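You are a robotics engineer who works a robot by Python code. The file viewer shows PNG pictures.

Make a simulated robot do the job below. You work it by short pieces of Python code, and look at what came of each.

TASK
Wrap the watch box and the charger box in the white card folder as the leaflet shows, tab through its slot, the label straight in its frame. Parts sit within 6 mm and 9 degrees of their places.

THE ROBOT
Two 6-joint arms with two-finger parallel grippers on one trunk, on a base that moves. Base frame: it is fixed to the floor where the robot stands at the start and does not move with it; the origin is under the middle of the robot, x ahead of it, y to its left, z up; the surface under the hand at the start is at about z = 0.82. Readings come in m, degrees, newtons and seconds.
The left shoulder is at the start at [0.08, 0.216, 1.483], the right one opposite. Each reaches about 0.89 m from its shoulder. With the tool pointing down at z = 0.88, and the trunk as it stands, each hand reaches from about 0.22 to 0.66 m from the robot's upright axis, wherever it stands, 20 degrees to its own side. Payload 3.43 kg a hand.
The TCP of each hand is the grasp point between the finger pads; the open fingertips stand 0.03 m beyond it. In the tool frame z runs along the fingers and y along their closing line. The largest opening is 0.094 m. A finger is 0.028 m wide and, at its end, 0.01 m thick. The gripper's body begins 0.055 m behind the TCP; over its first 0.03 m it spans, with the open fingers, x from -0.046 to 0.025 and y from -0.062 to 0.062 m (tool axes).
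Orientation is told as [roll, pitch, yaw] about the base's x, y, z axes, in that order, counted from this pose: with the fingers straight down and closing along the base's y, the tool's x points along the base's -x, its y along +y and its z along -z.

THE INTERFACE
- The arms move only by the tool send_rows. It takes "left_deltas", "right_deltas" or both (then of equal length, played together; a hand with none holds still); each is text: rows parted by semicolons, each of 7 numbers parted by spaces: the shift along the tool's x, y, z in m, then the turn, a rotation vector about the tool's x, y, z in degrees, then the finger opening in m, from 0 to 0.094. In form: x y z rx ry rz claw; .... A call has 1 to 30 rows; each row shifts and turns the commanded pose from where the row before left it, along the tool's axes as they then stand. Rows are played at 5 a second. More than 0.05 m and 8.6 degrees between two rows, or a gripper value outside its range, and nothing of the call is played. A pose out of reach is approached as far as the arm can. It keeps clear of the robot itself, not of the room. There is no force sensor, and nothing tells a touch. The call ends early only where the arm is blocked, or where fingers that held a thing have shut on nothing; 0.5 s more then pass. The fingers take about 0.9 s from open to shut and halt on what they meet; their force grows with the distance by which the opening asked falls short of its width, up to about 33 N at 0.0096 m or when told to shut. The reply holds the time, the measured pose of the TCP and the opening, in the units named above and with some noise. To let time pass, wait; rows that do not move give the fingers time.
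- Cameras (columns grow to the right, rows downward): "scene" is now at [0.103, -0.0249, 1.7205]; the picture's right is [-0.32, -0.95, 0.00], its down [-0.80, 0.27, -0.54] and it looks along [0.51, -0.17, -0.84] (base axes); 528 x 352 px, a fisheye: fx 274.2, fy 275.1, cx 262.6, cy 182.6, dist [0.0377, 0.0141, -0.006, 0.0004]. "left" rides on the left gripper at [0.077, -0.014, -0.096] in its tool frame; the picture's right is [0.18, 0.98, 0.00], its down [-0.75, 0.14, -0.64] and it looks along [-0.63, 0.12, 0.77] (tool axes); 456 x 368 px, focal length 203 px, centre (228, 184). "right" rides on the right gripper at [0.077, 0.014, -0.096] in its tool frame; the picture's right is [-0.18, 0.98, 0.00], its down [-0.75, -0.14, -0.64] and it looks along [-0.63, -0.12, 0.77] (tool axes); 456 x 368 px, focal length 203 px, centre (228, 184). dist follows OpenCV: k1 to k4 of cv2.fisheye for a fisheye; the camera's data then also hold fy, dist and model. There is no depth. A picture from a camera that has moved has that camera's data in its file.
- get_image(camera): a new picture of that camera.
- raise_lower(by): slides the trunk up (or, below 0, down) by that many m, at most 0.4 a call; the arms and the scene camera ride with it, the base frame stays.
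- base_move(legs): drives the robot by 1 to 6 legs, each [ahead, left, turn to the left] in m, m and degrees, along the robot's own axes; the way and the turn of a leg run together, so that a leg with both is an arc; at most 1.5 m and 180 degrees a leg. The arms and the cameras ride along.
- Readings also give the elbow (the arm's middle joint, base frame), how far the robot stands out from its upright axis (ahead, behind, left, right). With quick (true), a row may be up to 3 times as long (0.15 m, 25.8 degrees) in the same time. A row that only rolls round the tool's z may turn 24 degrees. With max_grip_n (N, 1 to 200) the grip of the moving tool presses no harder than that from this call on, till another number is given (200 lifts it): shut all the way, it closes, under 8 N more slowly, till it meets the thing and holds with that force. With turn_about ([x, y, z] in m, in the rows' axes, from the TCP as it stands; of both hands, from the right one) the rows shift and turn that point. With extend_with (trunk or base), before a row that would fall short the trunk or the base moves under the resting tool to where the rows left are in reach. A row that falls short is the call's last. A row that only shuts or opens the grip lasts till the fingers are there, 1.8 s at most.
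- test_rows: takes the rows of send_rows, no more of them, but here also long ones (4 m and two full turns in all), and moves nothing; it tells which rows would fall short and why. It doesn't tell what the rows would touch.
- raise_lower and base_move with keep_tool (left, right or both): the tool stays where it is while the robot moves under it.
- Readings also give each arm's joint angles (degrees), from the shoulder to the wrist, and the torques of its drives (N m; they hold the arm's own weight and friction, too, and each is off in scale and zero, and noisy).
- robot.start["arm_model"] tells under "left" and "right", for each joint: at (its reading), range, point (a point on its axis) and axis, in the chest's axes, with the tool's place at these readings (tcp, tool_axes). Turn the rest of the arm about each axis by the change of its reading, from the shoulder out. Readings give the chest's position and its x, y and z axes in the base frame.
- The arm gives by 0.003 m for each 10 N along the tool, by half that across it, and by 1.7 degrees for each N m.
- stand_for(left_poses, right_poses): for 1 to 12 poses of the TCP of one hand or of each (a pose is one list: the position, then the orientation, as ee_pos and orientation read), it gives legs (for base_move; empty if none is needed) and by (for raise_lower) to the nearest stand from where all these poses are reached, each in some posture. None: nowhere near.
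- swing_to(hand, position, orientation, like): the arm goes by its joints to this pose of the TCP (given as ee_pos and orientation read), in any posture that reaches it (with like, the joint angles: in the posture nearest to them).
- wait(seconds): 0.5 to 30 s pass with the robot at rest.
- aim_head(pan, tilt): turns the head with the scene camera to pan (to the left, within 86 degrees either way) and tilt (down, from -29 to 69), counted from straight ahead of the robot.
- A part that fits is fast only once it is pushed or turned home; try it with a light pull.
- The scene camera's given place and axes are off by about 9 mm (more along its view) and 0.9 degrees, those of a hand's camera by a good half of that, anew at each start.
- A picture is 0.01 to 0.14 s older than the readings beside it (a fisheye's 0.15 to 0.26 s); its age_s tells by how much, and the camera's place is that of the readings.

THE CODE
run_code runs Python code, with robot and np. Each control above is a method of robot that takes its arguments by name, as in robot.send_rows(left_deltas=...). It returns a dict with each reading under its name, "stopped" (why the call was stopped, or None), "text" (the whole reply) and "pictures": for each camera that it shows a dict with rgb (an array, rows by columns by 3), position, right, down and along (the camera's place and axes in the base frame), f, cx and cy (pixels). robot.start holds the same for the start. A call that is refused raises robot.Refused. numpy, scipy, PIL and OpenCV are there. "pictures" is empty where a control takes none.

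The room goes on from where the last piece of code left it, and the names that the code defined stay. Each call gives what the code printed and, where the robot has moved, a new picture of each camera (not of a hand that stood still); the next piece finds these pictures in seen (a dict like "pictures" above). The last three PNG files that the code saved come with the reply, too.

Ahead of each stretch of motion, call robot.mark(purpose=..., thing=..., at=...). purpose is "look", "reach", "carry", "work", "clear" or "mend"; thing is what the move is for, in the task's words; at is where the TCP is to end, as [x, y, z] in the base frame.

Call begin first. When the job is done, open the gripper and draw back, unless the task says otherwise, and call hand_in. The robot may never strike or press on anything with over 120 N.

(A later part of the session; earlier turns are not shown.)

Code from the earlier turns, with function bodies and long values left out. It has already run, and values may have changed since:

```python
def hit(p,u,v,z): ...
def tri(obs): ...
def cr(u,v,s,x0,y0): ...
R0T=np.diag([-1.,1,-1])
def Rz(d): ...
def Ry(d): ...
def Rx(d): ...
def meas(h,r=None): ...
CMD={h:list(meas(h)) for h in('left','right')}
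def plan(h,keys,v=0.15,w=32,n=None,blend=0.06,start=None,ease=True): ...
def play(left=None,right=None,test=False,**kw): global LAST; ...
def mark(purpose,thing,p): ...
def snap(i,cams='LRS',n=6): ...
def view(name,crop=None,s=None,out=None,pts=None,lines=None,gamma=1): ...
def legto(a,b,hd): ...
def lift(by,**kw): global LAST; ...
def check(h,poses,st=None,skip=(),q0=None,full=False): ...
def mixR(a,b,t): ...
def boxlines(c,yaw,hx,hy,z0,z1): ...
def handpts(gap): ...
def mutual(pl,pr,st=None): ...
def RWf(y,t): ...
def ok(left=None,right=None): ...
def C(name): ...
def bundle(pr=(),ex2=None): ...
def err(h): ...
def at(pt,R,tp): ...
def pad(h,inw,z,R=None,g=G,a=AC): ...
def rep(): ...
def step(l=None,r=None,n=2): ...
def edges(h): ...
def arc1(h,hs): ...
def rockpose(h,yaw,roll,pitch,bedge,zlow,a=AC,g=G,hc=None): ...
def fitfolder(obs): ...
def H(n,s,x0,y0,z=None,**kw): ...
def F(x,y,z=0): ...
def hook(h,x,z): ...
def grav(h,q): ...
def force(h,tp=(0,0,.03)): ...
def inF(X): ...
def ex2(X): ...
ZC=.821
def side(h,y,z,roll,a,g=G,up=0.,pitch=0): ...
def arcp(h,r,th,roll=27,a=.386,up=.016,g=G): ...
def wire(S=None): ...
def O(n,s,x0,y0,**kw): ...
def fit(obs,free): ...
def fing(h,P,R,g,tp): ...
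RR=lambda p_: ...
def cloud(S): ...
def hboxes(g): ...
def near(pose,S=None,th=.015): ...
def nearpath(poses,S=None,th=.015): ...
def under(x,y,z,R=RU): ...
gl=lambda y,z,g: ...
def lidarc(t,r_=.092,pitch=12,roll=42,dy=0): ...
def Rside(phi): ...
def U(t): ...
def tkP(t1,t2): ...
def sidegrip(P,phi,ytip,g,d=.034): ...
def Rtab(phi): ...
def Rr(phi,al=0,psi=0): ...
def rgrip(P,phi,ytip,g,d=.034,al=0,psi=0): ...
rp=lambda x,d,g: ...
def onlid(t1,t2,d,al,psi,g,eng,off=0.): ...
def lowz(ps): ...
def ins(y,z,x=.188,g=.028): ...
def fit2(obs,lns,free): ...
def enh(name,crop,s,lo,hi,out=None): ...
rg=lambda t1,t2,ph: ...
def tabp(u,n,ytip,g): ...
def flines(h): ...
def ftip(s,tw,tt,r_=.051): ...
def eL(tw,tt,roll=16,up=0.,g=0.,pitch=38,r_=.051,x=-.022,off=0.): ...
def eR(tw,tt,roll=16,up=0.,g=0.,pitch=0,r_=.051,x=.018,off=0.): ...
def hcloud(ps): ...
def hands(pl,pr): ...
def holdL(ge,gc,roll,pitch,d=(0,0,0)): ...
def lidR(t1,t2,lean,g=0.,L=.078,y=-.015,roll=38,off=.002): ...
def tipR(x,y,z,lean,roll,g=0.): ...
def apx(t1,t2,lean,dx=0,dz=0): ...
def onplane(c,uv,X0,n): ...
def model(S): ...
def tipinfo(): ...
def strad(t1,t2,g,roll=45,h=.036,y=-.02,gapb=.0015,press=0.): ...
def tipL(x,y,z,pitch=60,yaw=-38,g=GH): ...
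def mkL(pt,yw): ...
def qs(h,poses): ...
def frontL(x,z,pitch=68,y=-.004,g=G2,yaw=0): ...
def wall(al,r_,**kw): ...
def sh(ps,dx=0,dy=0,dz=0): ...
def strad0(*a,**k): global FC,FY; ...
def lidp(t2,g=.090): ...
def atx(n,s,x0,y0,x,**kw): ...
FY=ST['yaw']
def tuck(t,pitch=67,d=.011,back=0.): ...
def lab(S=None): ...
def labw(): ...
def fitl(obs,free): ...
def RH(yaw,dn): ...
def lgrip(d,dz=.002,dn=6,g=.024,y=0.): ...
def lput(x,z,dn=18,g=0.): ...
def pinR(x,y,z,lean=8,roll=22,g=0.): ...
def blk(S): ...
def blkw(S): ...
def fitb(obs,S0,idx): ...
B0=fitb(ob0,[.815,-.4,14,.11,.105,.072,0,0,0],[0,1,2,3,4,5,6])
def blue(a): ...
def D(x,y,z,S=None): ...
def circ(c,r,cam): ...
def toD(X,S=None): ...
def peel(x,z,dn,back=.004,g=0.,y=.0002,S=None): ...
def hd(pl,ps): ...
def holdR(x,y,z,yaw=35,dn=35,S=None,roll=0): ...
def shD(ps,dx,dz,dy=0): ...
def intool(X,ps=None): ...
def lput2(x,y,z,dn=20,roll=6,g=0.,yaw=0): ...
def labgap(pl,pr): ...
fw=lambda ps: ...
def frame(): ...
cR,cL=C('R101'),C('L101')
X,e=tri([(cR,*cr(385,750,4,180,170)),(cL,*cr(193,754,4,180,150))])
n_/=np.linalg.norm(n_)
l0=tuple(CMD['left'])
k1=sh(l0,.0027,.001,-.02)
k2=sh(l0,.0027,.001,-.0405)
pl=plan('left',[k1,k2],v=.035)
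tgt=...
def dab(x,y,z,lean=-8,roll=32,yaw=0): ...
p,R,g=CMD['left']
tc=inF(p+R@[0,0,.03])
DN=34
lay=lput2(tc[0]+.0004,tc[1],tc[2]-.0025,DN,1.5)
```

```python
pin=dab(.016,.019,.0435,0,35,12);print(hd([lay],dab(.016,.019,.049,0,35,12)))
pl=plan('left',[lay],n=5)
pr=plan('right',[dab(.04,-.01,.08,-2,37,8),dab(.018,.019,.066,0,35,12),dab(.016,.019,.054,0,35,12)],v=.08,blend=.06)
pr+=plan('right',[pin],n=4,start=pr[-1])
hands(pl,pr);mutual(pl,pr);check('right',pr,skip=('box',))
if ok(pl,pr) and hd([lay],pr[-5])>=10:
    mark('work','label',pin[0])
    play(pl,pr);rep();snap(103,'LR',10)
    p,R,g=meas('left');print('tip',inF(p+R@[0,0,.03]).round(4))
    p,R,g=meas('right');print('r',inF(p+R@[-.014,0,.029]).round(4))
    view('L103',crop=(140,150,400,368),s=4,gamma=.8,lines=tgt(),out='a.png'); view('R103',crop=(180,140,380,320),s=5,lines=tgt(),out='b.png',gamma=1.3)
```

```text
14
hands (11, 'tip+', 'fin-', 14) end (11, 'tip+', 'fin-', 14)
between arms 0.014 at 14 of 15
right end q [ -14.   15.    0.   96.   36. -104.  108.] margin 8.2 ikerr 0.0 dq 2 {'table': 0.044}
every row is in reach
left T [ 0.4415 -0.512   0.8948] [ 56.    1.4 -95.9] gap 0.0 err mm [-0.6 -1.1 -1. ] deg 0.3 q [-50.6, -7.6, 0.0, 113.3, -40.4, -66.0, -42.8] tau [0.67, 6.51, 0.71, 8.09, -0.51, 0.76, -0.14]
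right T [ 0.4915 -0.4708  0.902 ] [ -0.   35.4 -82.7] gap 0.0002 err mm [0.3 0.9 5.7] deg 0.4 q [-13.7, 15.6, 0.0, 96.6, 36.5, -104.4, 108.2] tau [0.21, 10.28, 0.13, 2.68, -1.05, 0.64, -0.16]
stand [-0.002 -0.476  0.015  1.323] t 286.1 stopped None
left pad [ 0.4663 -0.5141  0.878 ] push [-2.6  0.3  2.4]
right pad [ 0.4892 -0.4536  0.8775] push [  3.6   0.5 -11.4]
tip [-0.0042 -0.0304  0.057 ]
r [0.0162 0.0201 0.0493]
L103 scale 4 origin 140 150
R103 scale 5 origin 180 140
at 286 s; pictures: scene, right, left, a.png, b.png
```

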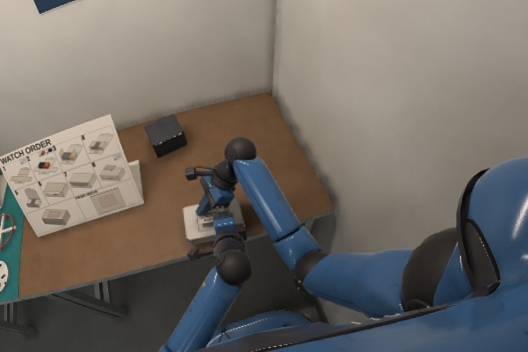

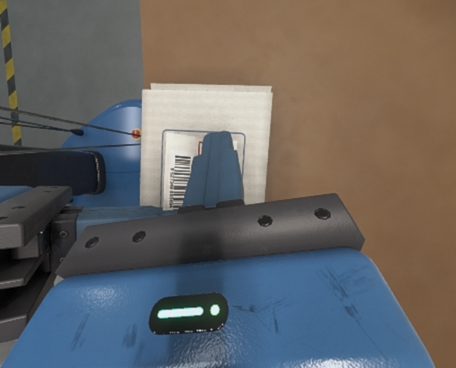

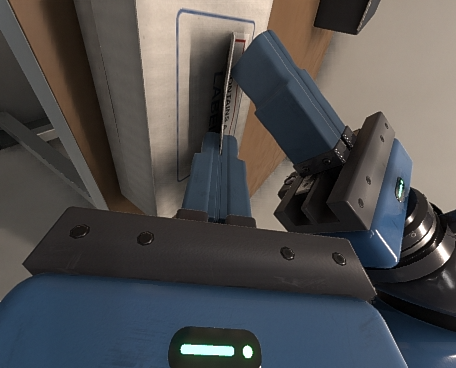

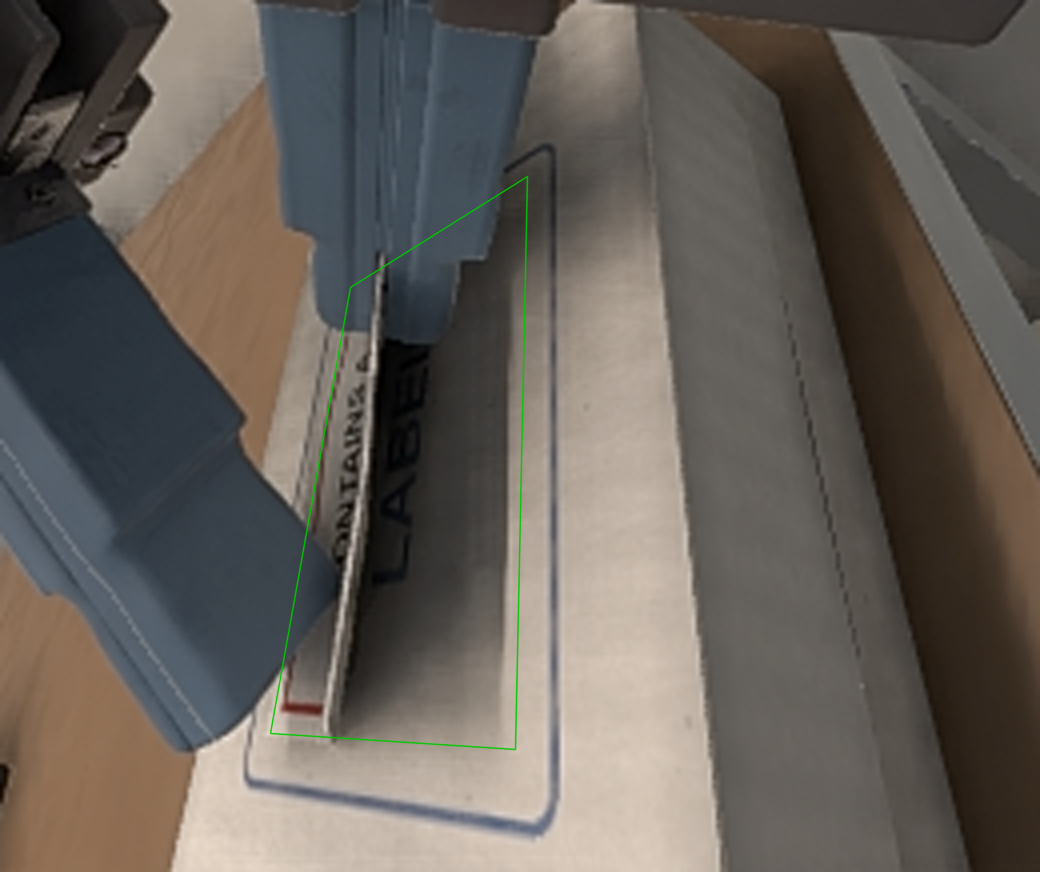

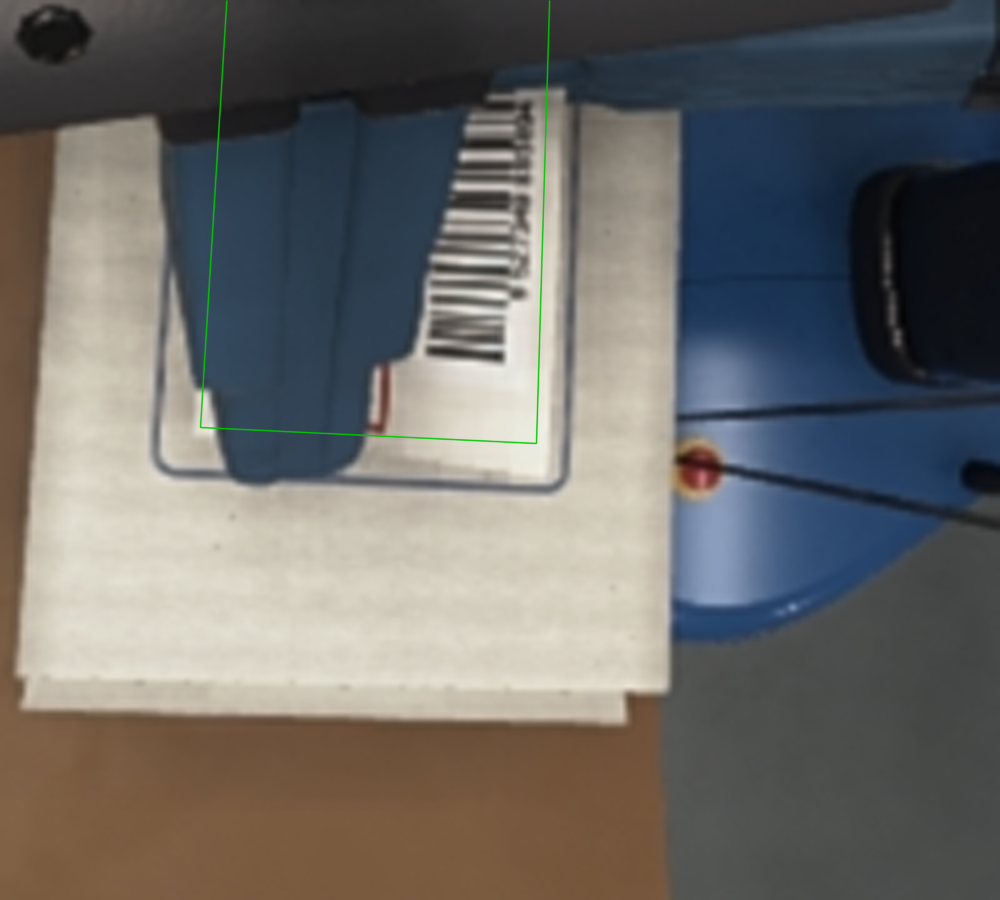

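```python
p,R,g=CMD['left']
k1=(p+R@[0,.003,0],R,.006);k2=(p+R@[0,.001,-.03],R,.006);k3=lput2(-.085,-.03,.085,34,0,g=.006)
pl=[(p+R@[0,.002,0],R,.006),k1,k1]+plan('left',[k2,k3],v=.05,start=k1)
hands(pl,[tuple(meas('right'))]);nearpath(pl,th=.006);check('left',pl)
if ok(pl):
    mark('clear','label',k3[0])
    play(pl);rep();snap(104,'LR',10)
    view('L104',crop=(140,150,400,368),s=4,gamma=.8,lines=tgt(),out='a.png'); view('R104',crop=(180,140,380,320),s=5,lines=tgt(),out='b.png',gamma=1.3)
```

```text
hands (11, 'tip+', 'fin-', 1) end (63, 'tip+', 'body', 13)
near 14 {'tip-/rt': (1, 0), 'fin-/rt': (5, 0), 'tip-/lid': (2, 0)}
left end q [-64. -14.   0. 124. -47. -78. -35.] margin 22.6 ikerr 0.0 dq 2 {'table': 0.051, 'box': 0.002}
left hand would fall short: row 13, 14 (row 13: the arm would meet the robot's body; short by 0.005 m and 0.0 degrees; no clear posture reaches the last pose from here; it does with the base -0.1 m ahead and 0.0 to the left; it does with the tool turned by [-3.0, 15.0, 0.0] degrees about the base axes; with extend_with the robot looks for a place from which the rows are in reach)
at 286 s; pictures: scene
```

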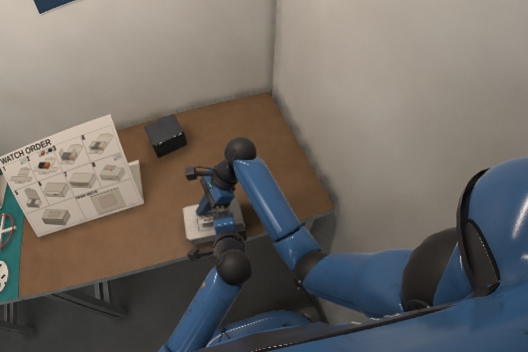

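```python
k2=(p+R@[0,.001,-.034],R,.006);k2b=lput2(-.055,-.02,.092,38,0,g=.006);k3=lput2(-.06,.10,.105,42,0,g=.006,yaw=-8)
pl=[(p+R@[0,.002,0],R,.006),k1,k1]+plan('left',[k2],v=.045,start=k1,ease=False)+plan('left',[k2b,k3],v=.11,start=k2)
hands(pl,[tuple(meas('right'))]);mutual(pl,[tuple(meas('right'))]);nearpath(pl,th=.006);check('left',pl);print(hd([k3],dab(-.021,.027,.048,0,32,5)))
if ok(pl):
    mark('clear','label',k3[0])
    play(pl);rep();snap(104,'LR',10)
    view('L104',crop=(140,130,400,368),s=4,gamma=.8,lines=tgt(),out='a.png'); view('R104',crop=(180,140,380,320),s=5,lines=tgt(),out='b.png',gamma=1.3)
```

```text
hands (11, 'tip+', 'fin-', 1) end (82, 'plate', 'cam', 15)
between arms 0.012 at 1 of 16
near 16 {'tip-/rt': (1, 0), 'fin-/rt': (5, 0), 'tip-/lid': (2, 0)}
left end q [-25. -23.   0. 140. -10. -69. -78.] margin 7.4 ikerr 0.0 dq 7 {'table': 0.051, 'box': 0.002}
42
every row is in reach
left T [ 0.3977 -0.3755  0.9428] [  47.9    0.1 -102.7] gap 0.0062 err mm [-2.  -0.9 -3.3] deg 0.2 q [-25.2, -23.7, 0.0, 139.4, -10.0, -68.9, -78.0] tau [0.62, 1.63, 0.92, 7.35, -0.11, 1.05, -0.06]
stand [-0.002 -0.476  0.015  1.323] t 290.4 stopped None
left pad [ 0.4215 -0.3808  0.925 ] push [0.1 0.1 1.3]
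right pad [ 0.4895 -0.4536  0.8774] push [ 2.  -0.6 -9.3]
L104 scale 4 origin 140 130
R104 scale 5 origin 180 140
at 290 s; pictures: scene, left, a.png, b.png
```

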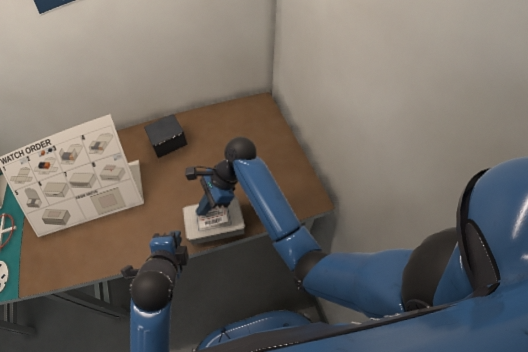

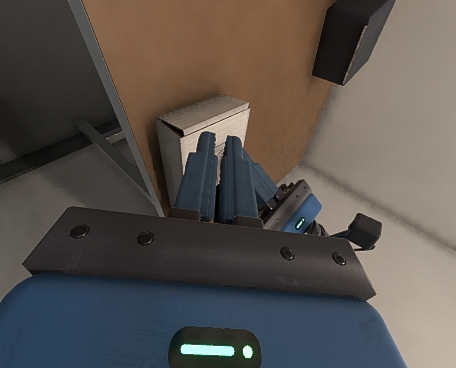

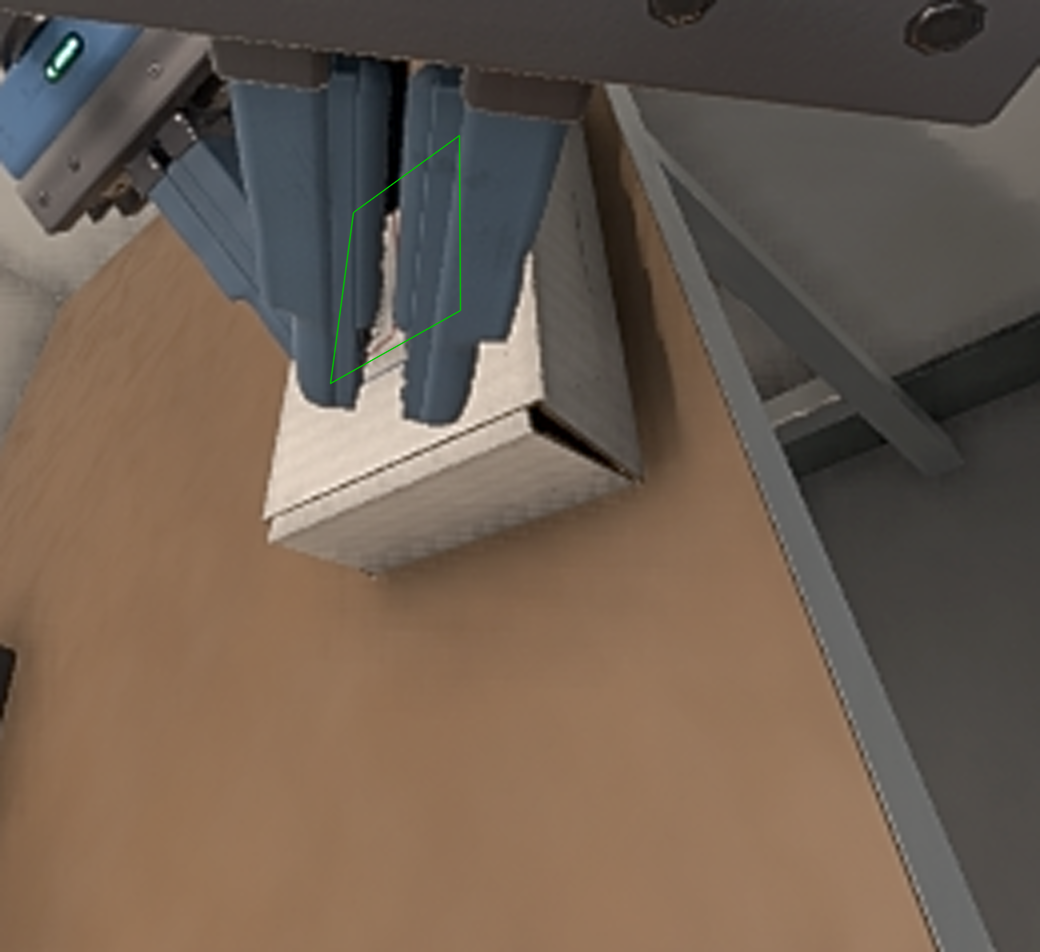

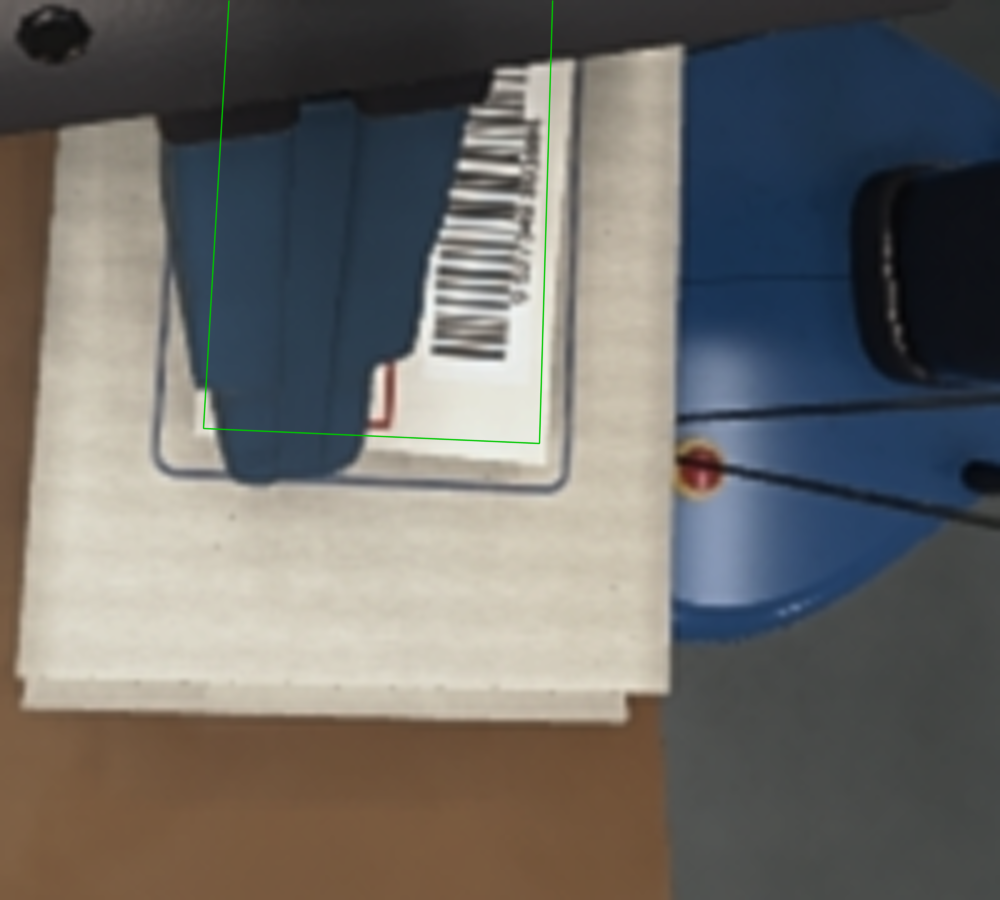

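```python
snap(104,'S',10)
pr=plan('right',[dab(.016,.017,.060,0,35,11),dab(.016,-.002,.064,0,35,6)],v=.04)
mark('work','label',dab(-.003,0,.046,0,35,6)[0])
play(right=pr);snap(105,'LRS',10)
view('S104',crop=(175,190,255,255),s=12,lines=tgt(),out='a.png');view('S105',crop=(175,190,255,255),s=12,lines=tgt(),out='c.png'); view('R105',crop=(180,140,380,320),s=5,lines=tgt(),out='b.png',gamma=1.3)
```

```text
right T [ 0.4899 -0.4907  0.9165] [ -0.2  35.  -88.9] gap 0.0002 err mm [ 1.   2.  -0.3] deg 0.2 q [-11.5, 13.4, 0.0, 102.8, 36.0, -105.8, 113.7] tau [-0.1, 13.31, -0.33, 6.42, 0.6, 0.47, -0.17]
stand [-0.001 -0.476  0.015  1.323] t 292.3 stopped None
S104 scale 12 origin 175 190
S105 scale 12 origin 175 190
R105 scale 5 origin 180 140
at 292 s; pictures: scene, right, a.png, c.png, b.png
```

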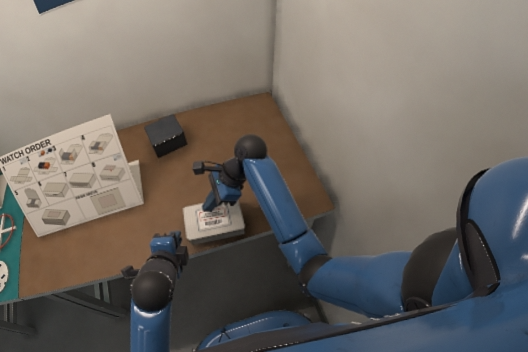

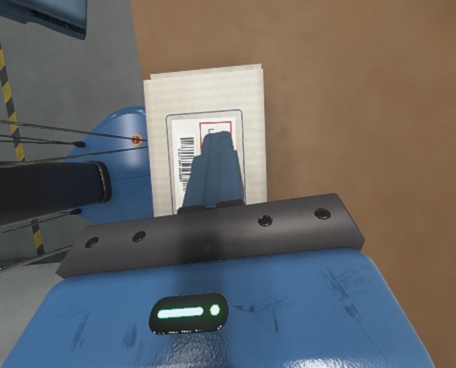

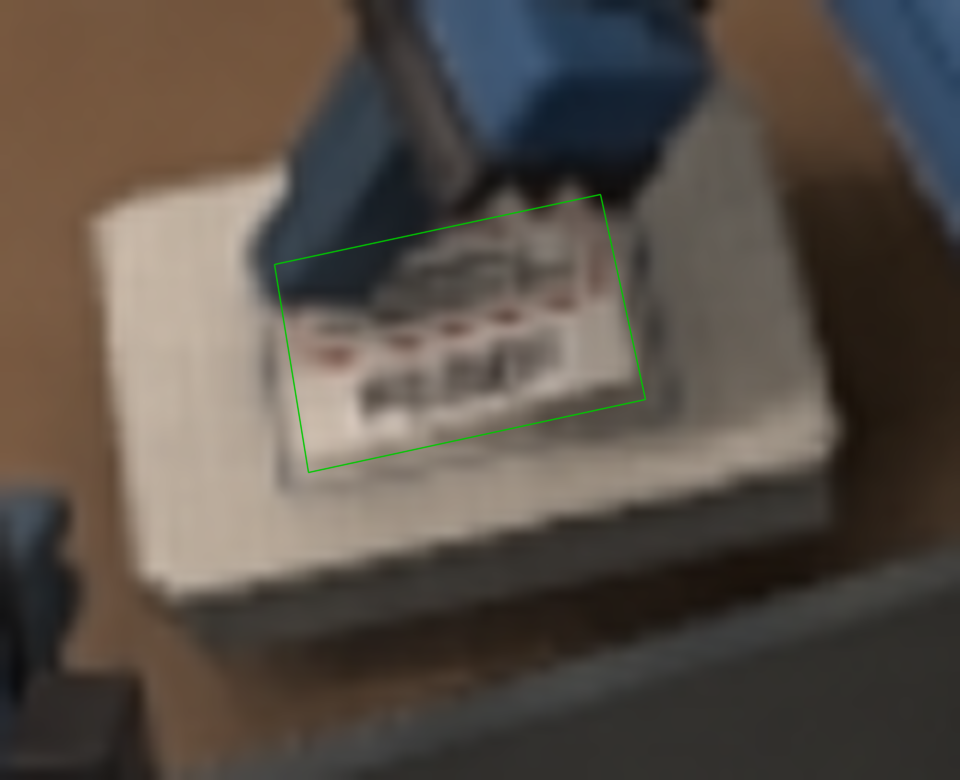

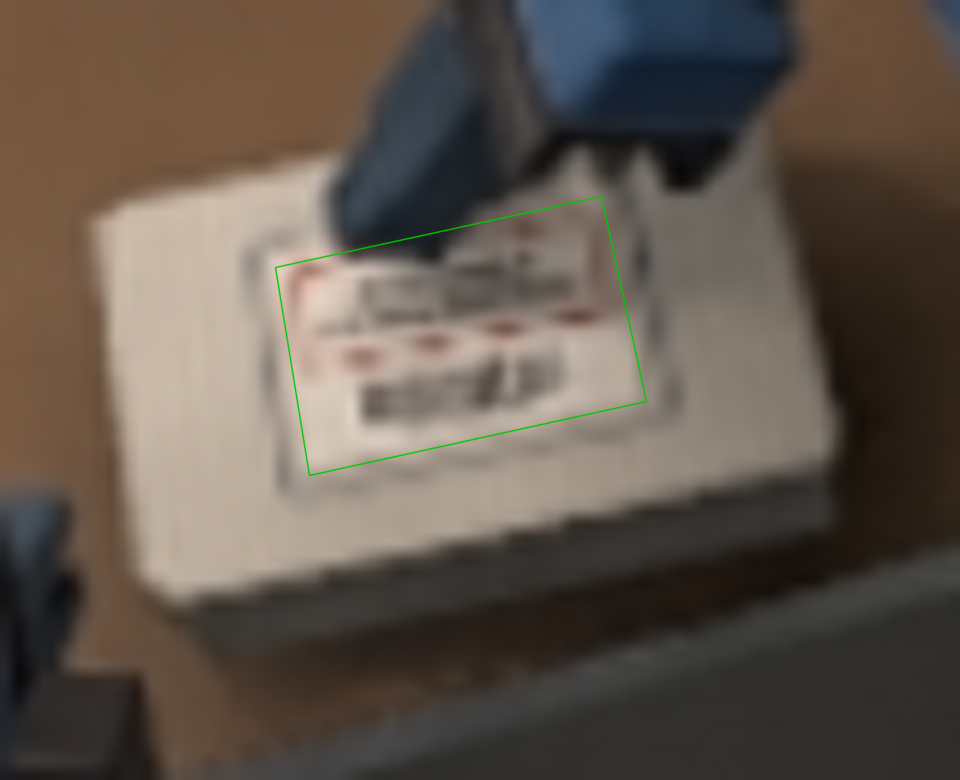

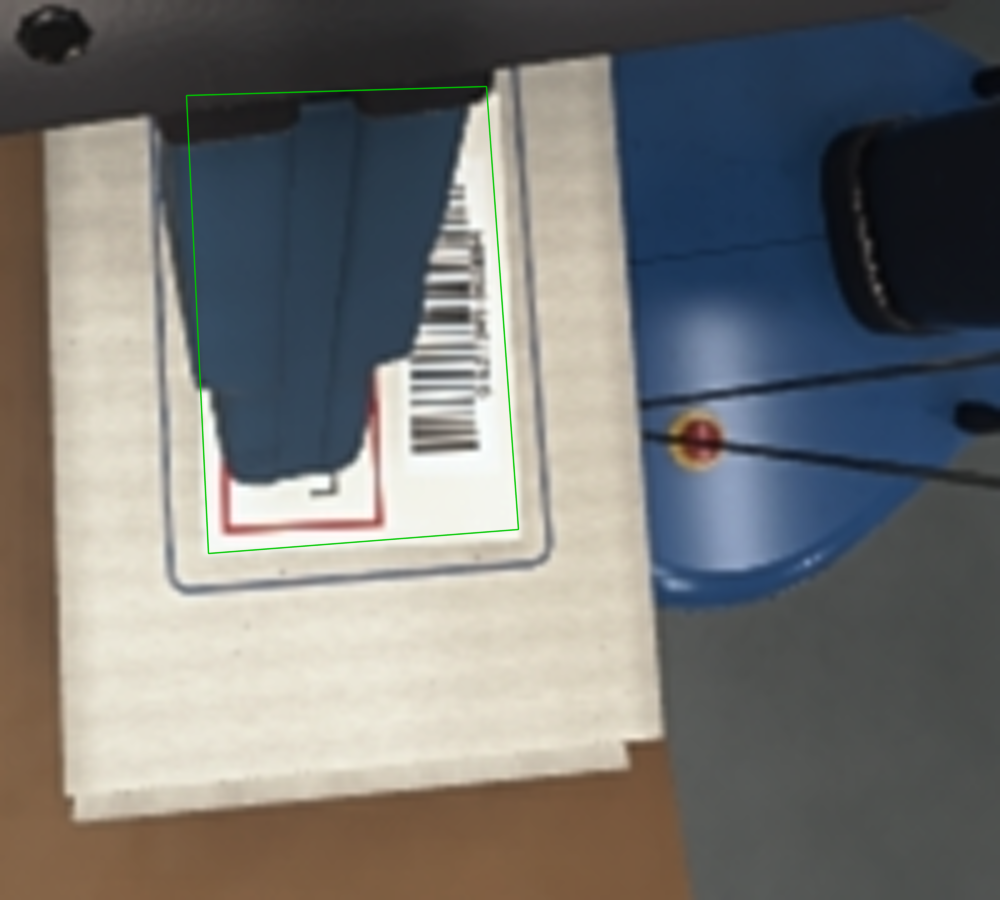

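```python
def dabs(pts,first=None):
    out=[]
    for i,(x,y) in enumerate(pts):
        d=lambda z:dab(x,y,z,0,35,6)
        if i or first: 
            x0,y0=pts[i-1] if i else first;out.append(dab((x+x0)/2,(y+y0)/2,.060,0,35,6))
        out+=[d(.058),d(.050),d(.0445),d(.0445),d(.0445),d(.056)]
    return out
pr=dabs([(.016,0.),(-.003,0.),(-.003,.026),(-.021,.026)])
check('right',pr,skip=('box',));hands([tuple(meas('left'))],pr)
if ok(right=pr):
    play(right=pr);snap(106,'LRS',10)
    view('S106',crop=(175,190,255,255),s=12,lines=tgt(),out='c.png'); view('R106',crop=(160,140,360,320),s=5,lines=tgt(),out='b.png',gamma=1.3)
```

```text
right end q [ -17.    9.    0.  107.   35. -103.  117.] margin 9.8 ikerr 0.0001 dq 2 {'table': 0.045}
hands (47, 'plate', 'cam', 23) end (51, 'body', 'cam', 26)
every row is in reach
right T [ 0.4552 -0.4594  0.9086] [ -0.2  35.  -88.9] gap 0.0002 err mm [ 0.9  2.4 -0.2] deg 0.2 q [-16.8, 9.3, 0.0, 106.8, 34.6, -102.9, 117.5] tau [0.0, 12.28, 0.04, 6.22, 0.65, 0.3, -0.14]
stand [-0.001 -0.476  0.002  1.323] t 298.2 stopped None
S106 scale 12 origin 175 190
R106 scale 5 origin 160 140
at 298 s; pictures: scene, right, c.png, b.png
```

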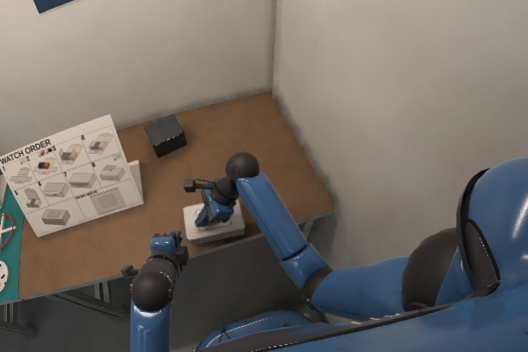

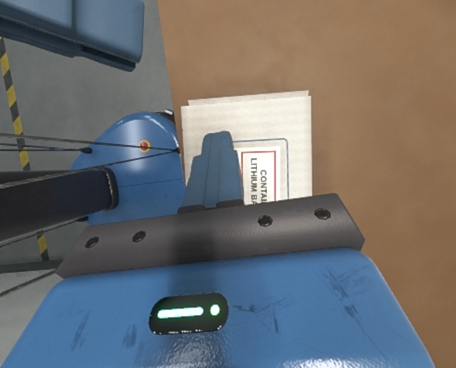

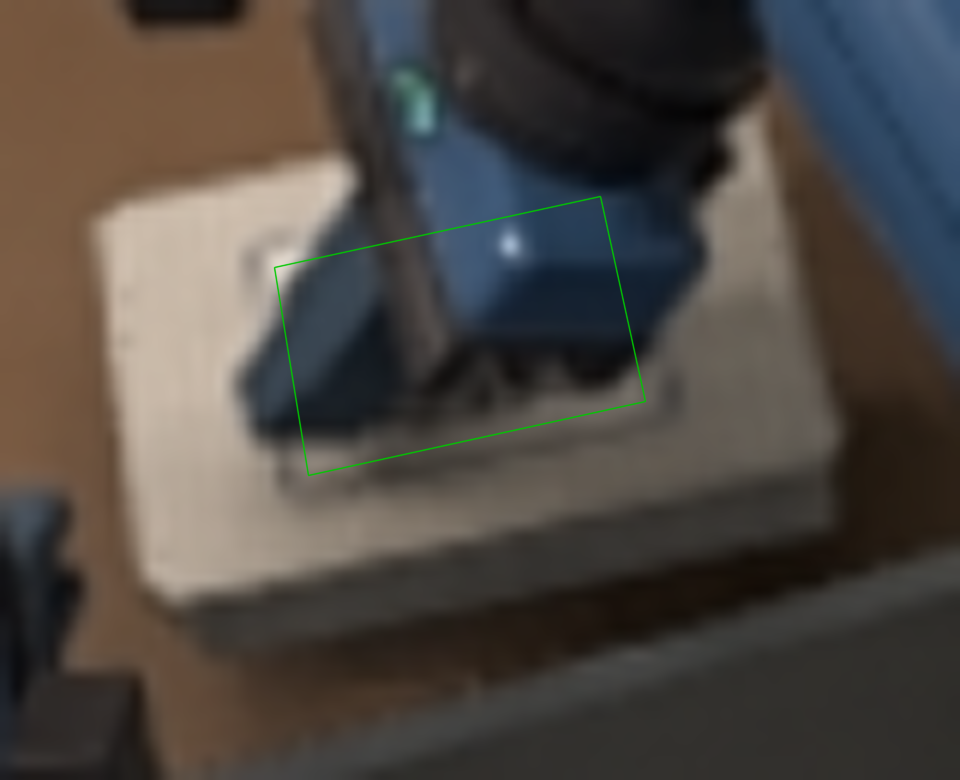

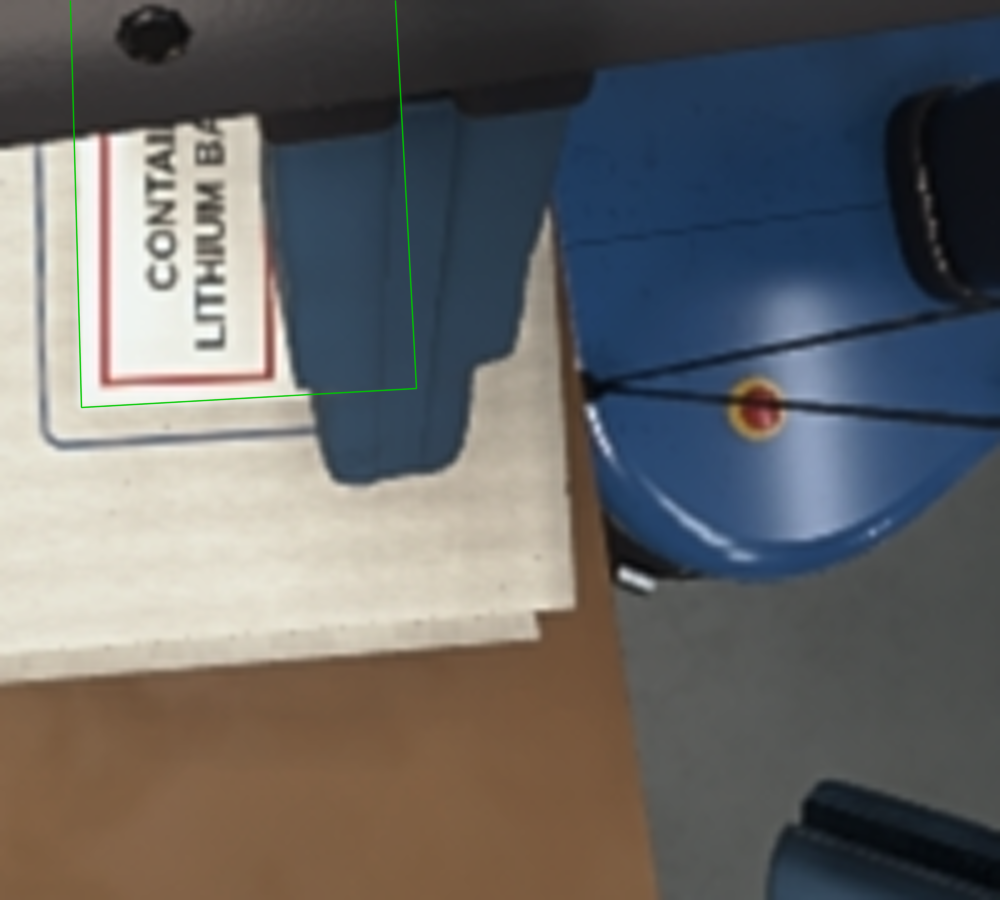

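```python
pr=dabs([(-.021,0.),(-.021,-.027),(-.003,-.027),(.016,-.027)],first=(-.021,.026))[:-1]
check('right',pr,skip=('box',))
if ok(right=pr):
    mark('work','label',pr[-1][0])
    play(right=pr);rep();snap(107,'RS',8)
    p,R,g=meas('right');print('r',inF(p+R@[-.014,0,.029]).round(4))
    view('S107',crop=(175,190,255,255),s=12,lines=tgt(),out='c.png'); view('R107',crop=(180,140,380,340),s=5,lines=tgt(),out='b.png',gamma=1.3)
```

```text
right end q [  -8.   11.    0.  102.   36. -105.  109.] margin 7.2 ikerr 0.0001 dq 2 {'table': 0.045}
every row is in reach
right T [ 0.4877 -0.517   0.9029] [  0.1  35.4 -88.5] gap 0.0002 err mm [0.9 0.6 5.6] deg 0.5 q [-7.9, 11.8, 0.0, 101.8, 36.5, -105.4, 109.2] tau [0.3, 8.15, 0.04, 3.26, -0.68, 0.31, -0.06]
stand [-0.002 -0.477  0.009  1.322] t 303.6 stopped None
left pad [ 0.4217 -0.3801  0.9252] push [ 1.2 -0.2 -0.2]
right pad [ 0.4872 -0.4997  0.8784] push [ 1.6 -0.3 -9.4]
r [ 0.0169 -0.0261  0.0502]
S107 scale 12 origin 175 190
R107 scale 5 origin 180 140
at 304 s; pictures: scene, right, c.png, b.png
```

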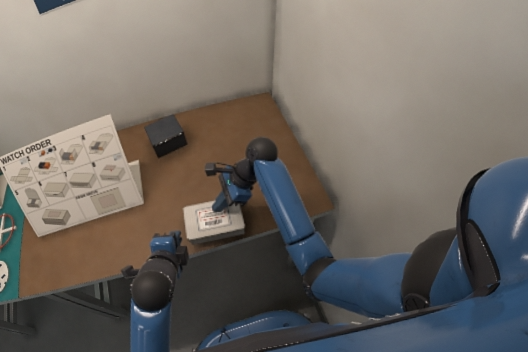

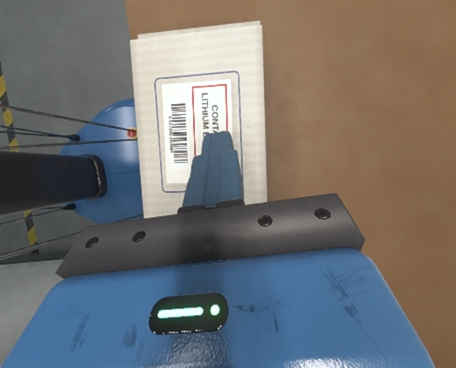

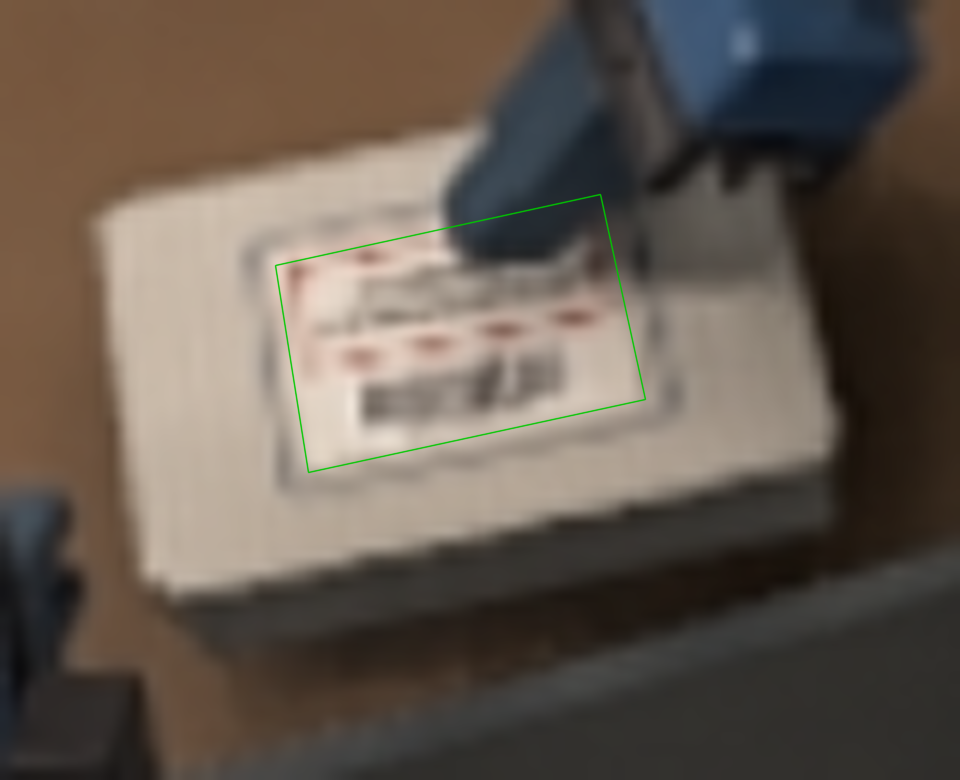

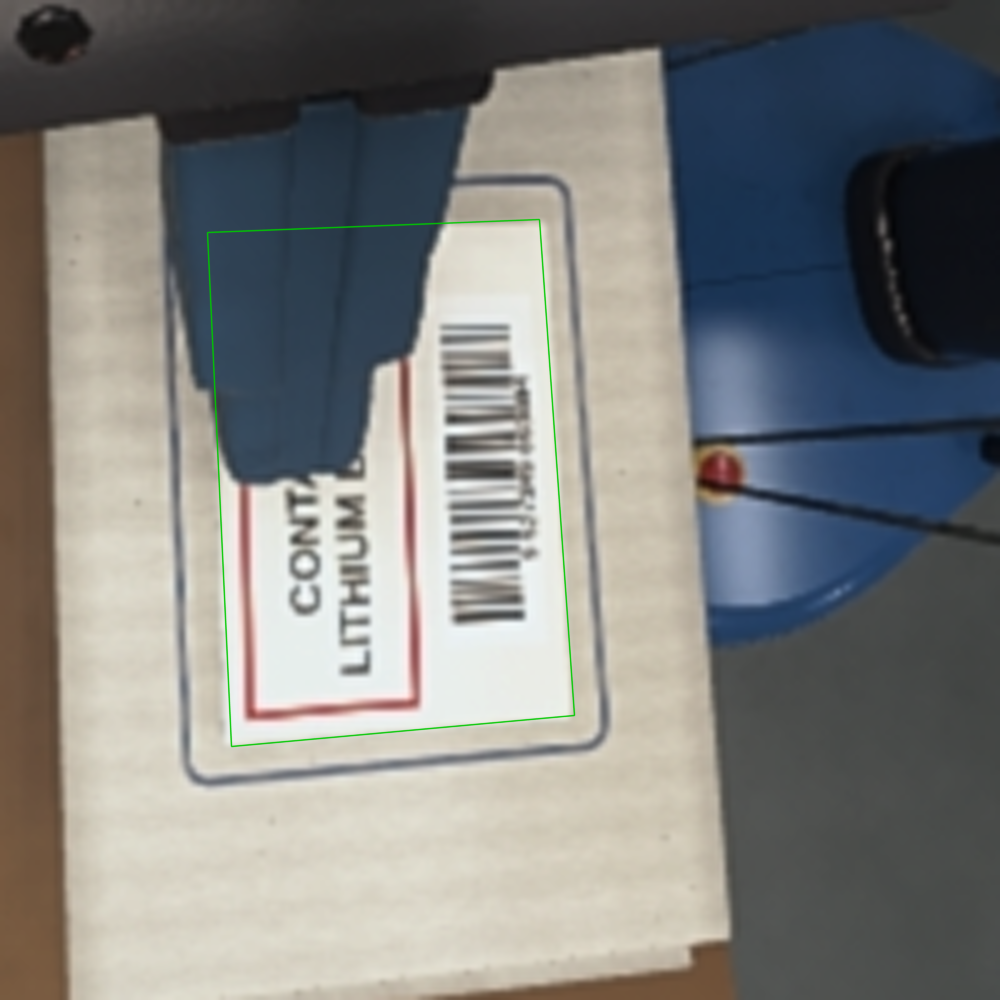

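```python
e=dab(-.01,-.105,.125,-8,38,3);e=(e[0],e[1],.08)
pr=plan('right',[dab(.016,-.03,.068,0,35,6),e],v=.09,blend=.08)
le=lput2(-.075,.11,.125,42,0,g=.08,yaw=-8)
pl=plan('left',[le],n=len(pr))
check('right',pr,skip=('box',));check('left',pl);hands(pl,pr)
if ok(pl,pr):
    mark('clear','white card folder',e[0])
    play(pl,pr);snap(108,'LRS',16)
    view('L108',crop=(180,130,340,300),s=6,gamma=.8,out='a.png');view('R108',crop=(140,180,360,368),s=5,out='b.png',gamma=1.3);view('S108',crop=(175,190,255,255),s=12,out='c.png',gamma=.7)
```

```text
right end q [   5.    8.    0.  121.   43. -115.  108.] margin -0.3 ikerr 0.0001 dq 3 {'table': 0.051}
left end q [-23. -25.   0. 145.  -8. -72. -80.] margin 2.2 ikerr 0.0 dq 1 {'box': 0.051}
hands (109, 'plate', 'cam', 0) end (177, 'tip+', 'tip-', 8)
every row is in reach
left T [ 0.3849 -0.3639  0.9657] [  48.     0.1 -102.8] gap 0.0797 err mm [-0.7 -0.5 -0.4] deg 0.1 q [-23.7, -25.6, 0.0, 144.9, -8.5, -72.0, -80.0] tau [0.54, 0.68, 0.77, 7.12, -0.07, 0.9, -0.08]
right T [ 0.4578 -0.5926  0.9791] [  9.9  37.5 -85.7] gap 0.0793 err mm [0.2 2.4 0.8] deg 0.2 q [4.1, 7.4, 0.0, 121.5, 43.2, -115.2, 108.9] tau [-0.53, 10.79, 0.32, 5.8, 0.61, 0.52, -0.08]
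stand [-0.001 -0.477  0.015  1.323] t 306.4 stopped None
L108 scale 6 origin 180 130
R108 scale 5 origin 140 180
S108 scale 12 origin 175 190
at 306 s; pictures: scene, right, left, a.png, b.png, c.png
```

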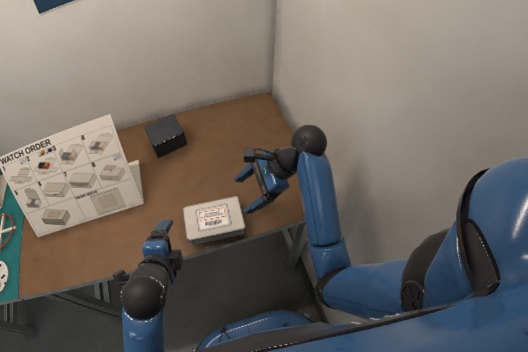

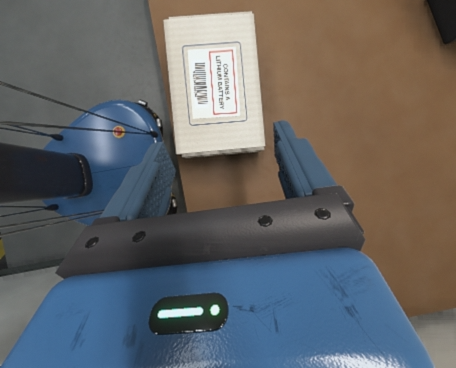

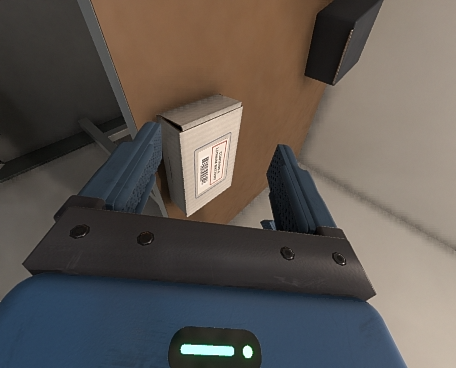

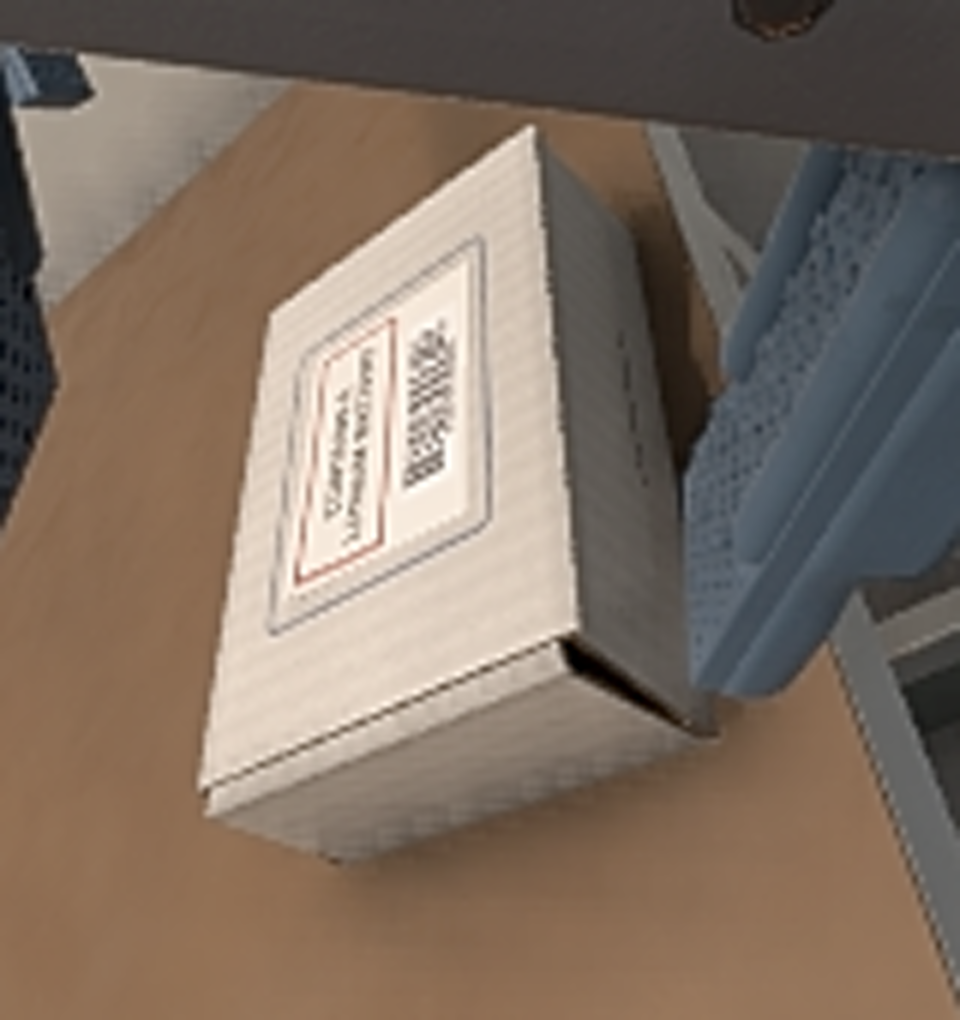

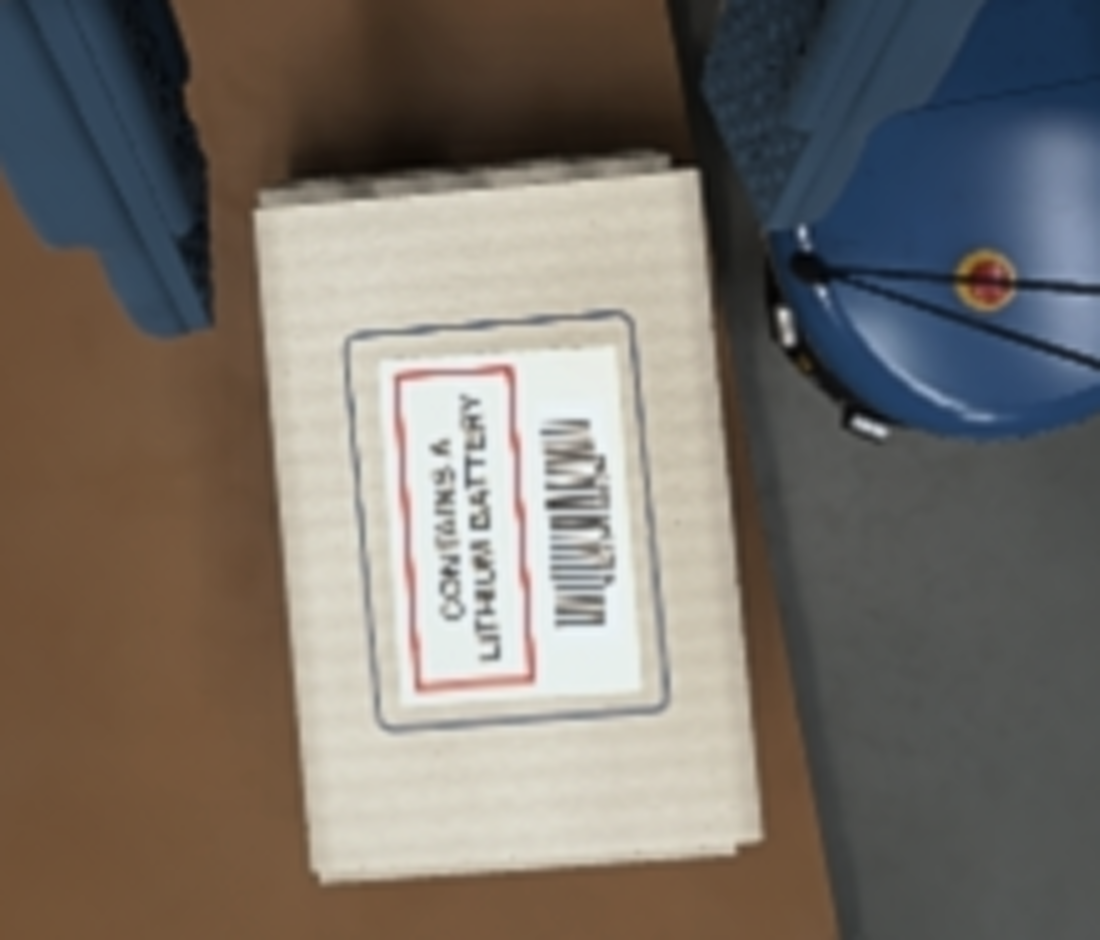

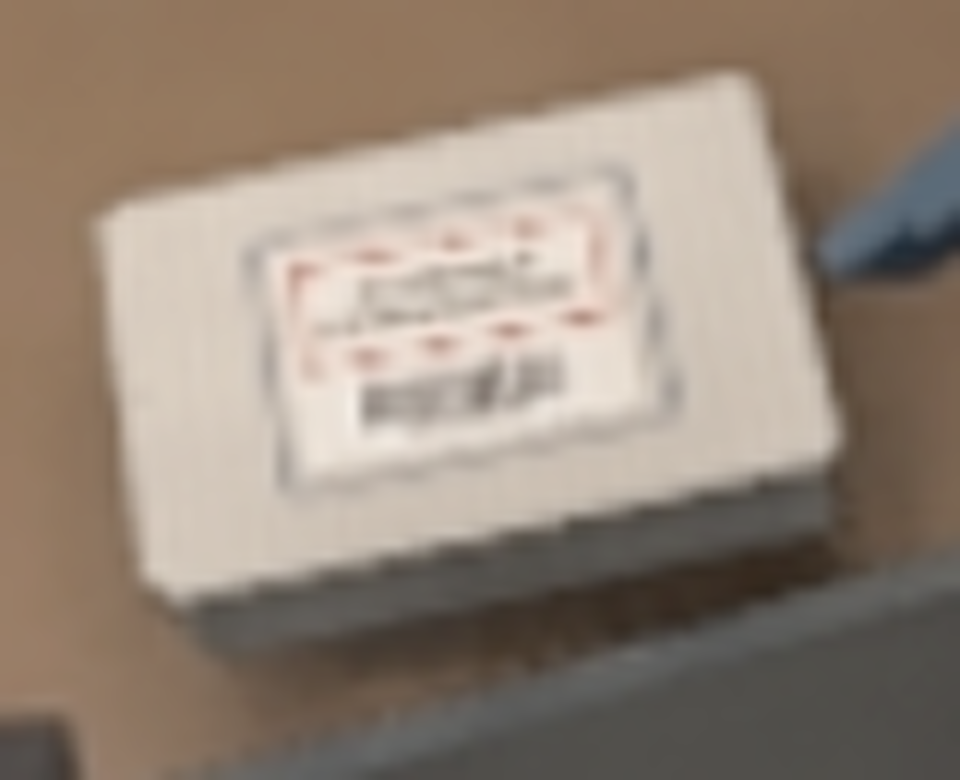

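```python
cR,cL=C('R108'),C('L108')
def rect(uvs,z):
    P=np.array([inF(hit(cR,*cr(*uv,5,140,180),ZC+z)) for uv in uvs]);v=(P[3]+P[2]-P[0]-P[1]);return P.mean(0),np.degrees(np.arctan2(-v[0],v[1]))
a=rect([(377,360),(612,345),(642,691),(404,708)],.048);b=rect([(344,335),(631,311),(670,709),(379,730)],.047)
print('label off centre mm',((a[0]-b[0])[:2]*1000).round(1),'deg',round(a[1]-b[1],1))
for nm,ur,ul in(('lidFR',(699,168),(532,123)),('lidFL',(764,839),(580,630)),('lidBL',(309,872),(198,795)),('lidBR',(252,210),(270,312)),('labFL',(642,691),(472,515)),('labFR',(612,345),(467,258)),('labBL',(404,708),(285,603))):
    X,e=tri([(cR,*cr(*ur,5,140,180)),(cL,*cr(*ul,6,180,130))]);print(nm,inF(X).round(4))
B3=fitb(O('S101',6,130,100,tLB=(88,163),tRB=(257,87),tRF=(322,188),tLF=(140,272),bLF=(170,349),bRF=(345,266)),B0,[0,1,2]);print('dispenser moved',np.linalg.norm(B3[:2]-B0[:2]).round(3),round(B3[2]-B0[2],1))
view('L108',crop=(255,145,315,260),s=9,gamma=.6,out='a.png');view('S108',s=2,out='b.png')
```

```text
label off centre mm [-0.6  0.7] deg -0.6
lidFR [-0.0551 -0.0784  0.0471]
lidFL [-0.0549  0.078   0.0463]
lidBL [0.0516 0.0783 0.0458]
lidBR [ 0.0501 -0.0785  0.0474]
labFL [-0.0305  0.0413  0.0468]
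labFR [-0.0315 -0.0396  0.0479]
labBL [0.0253 0.0401 0.0484]
[ 0.7953 -0.4071 13.3437  0.1108  0.1182  0.0713  0.0015  0.      0.    ] [1.1 1.2 0.4 0.7 0.7 0.6]
dispenser moved 0.024 -1.6
L108 scale 9 origin 255 145
S108 scale 2 origin 0 0
at 306 s; pictures: a.png, b.png
```

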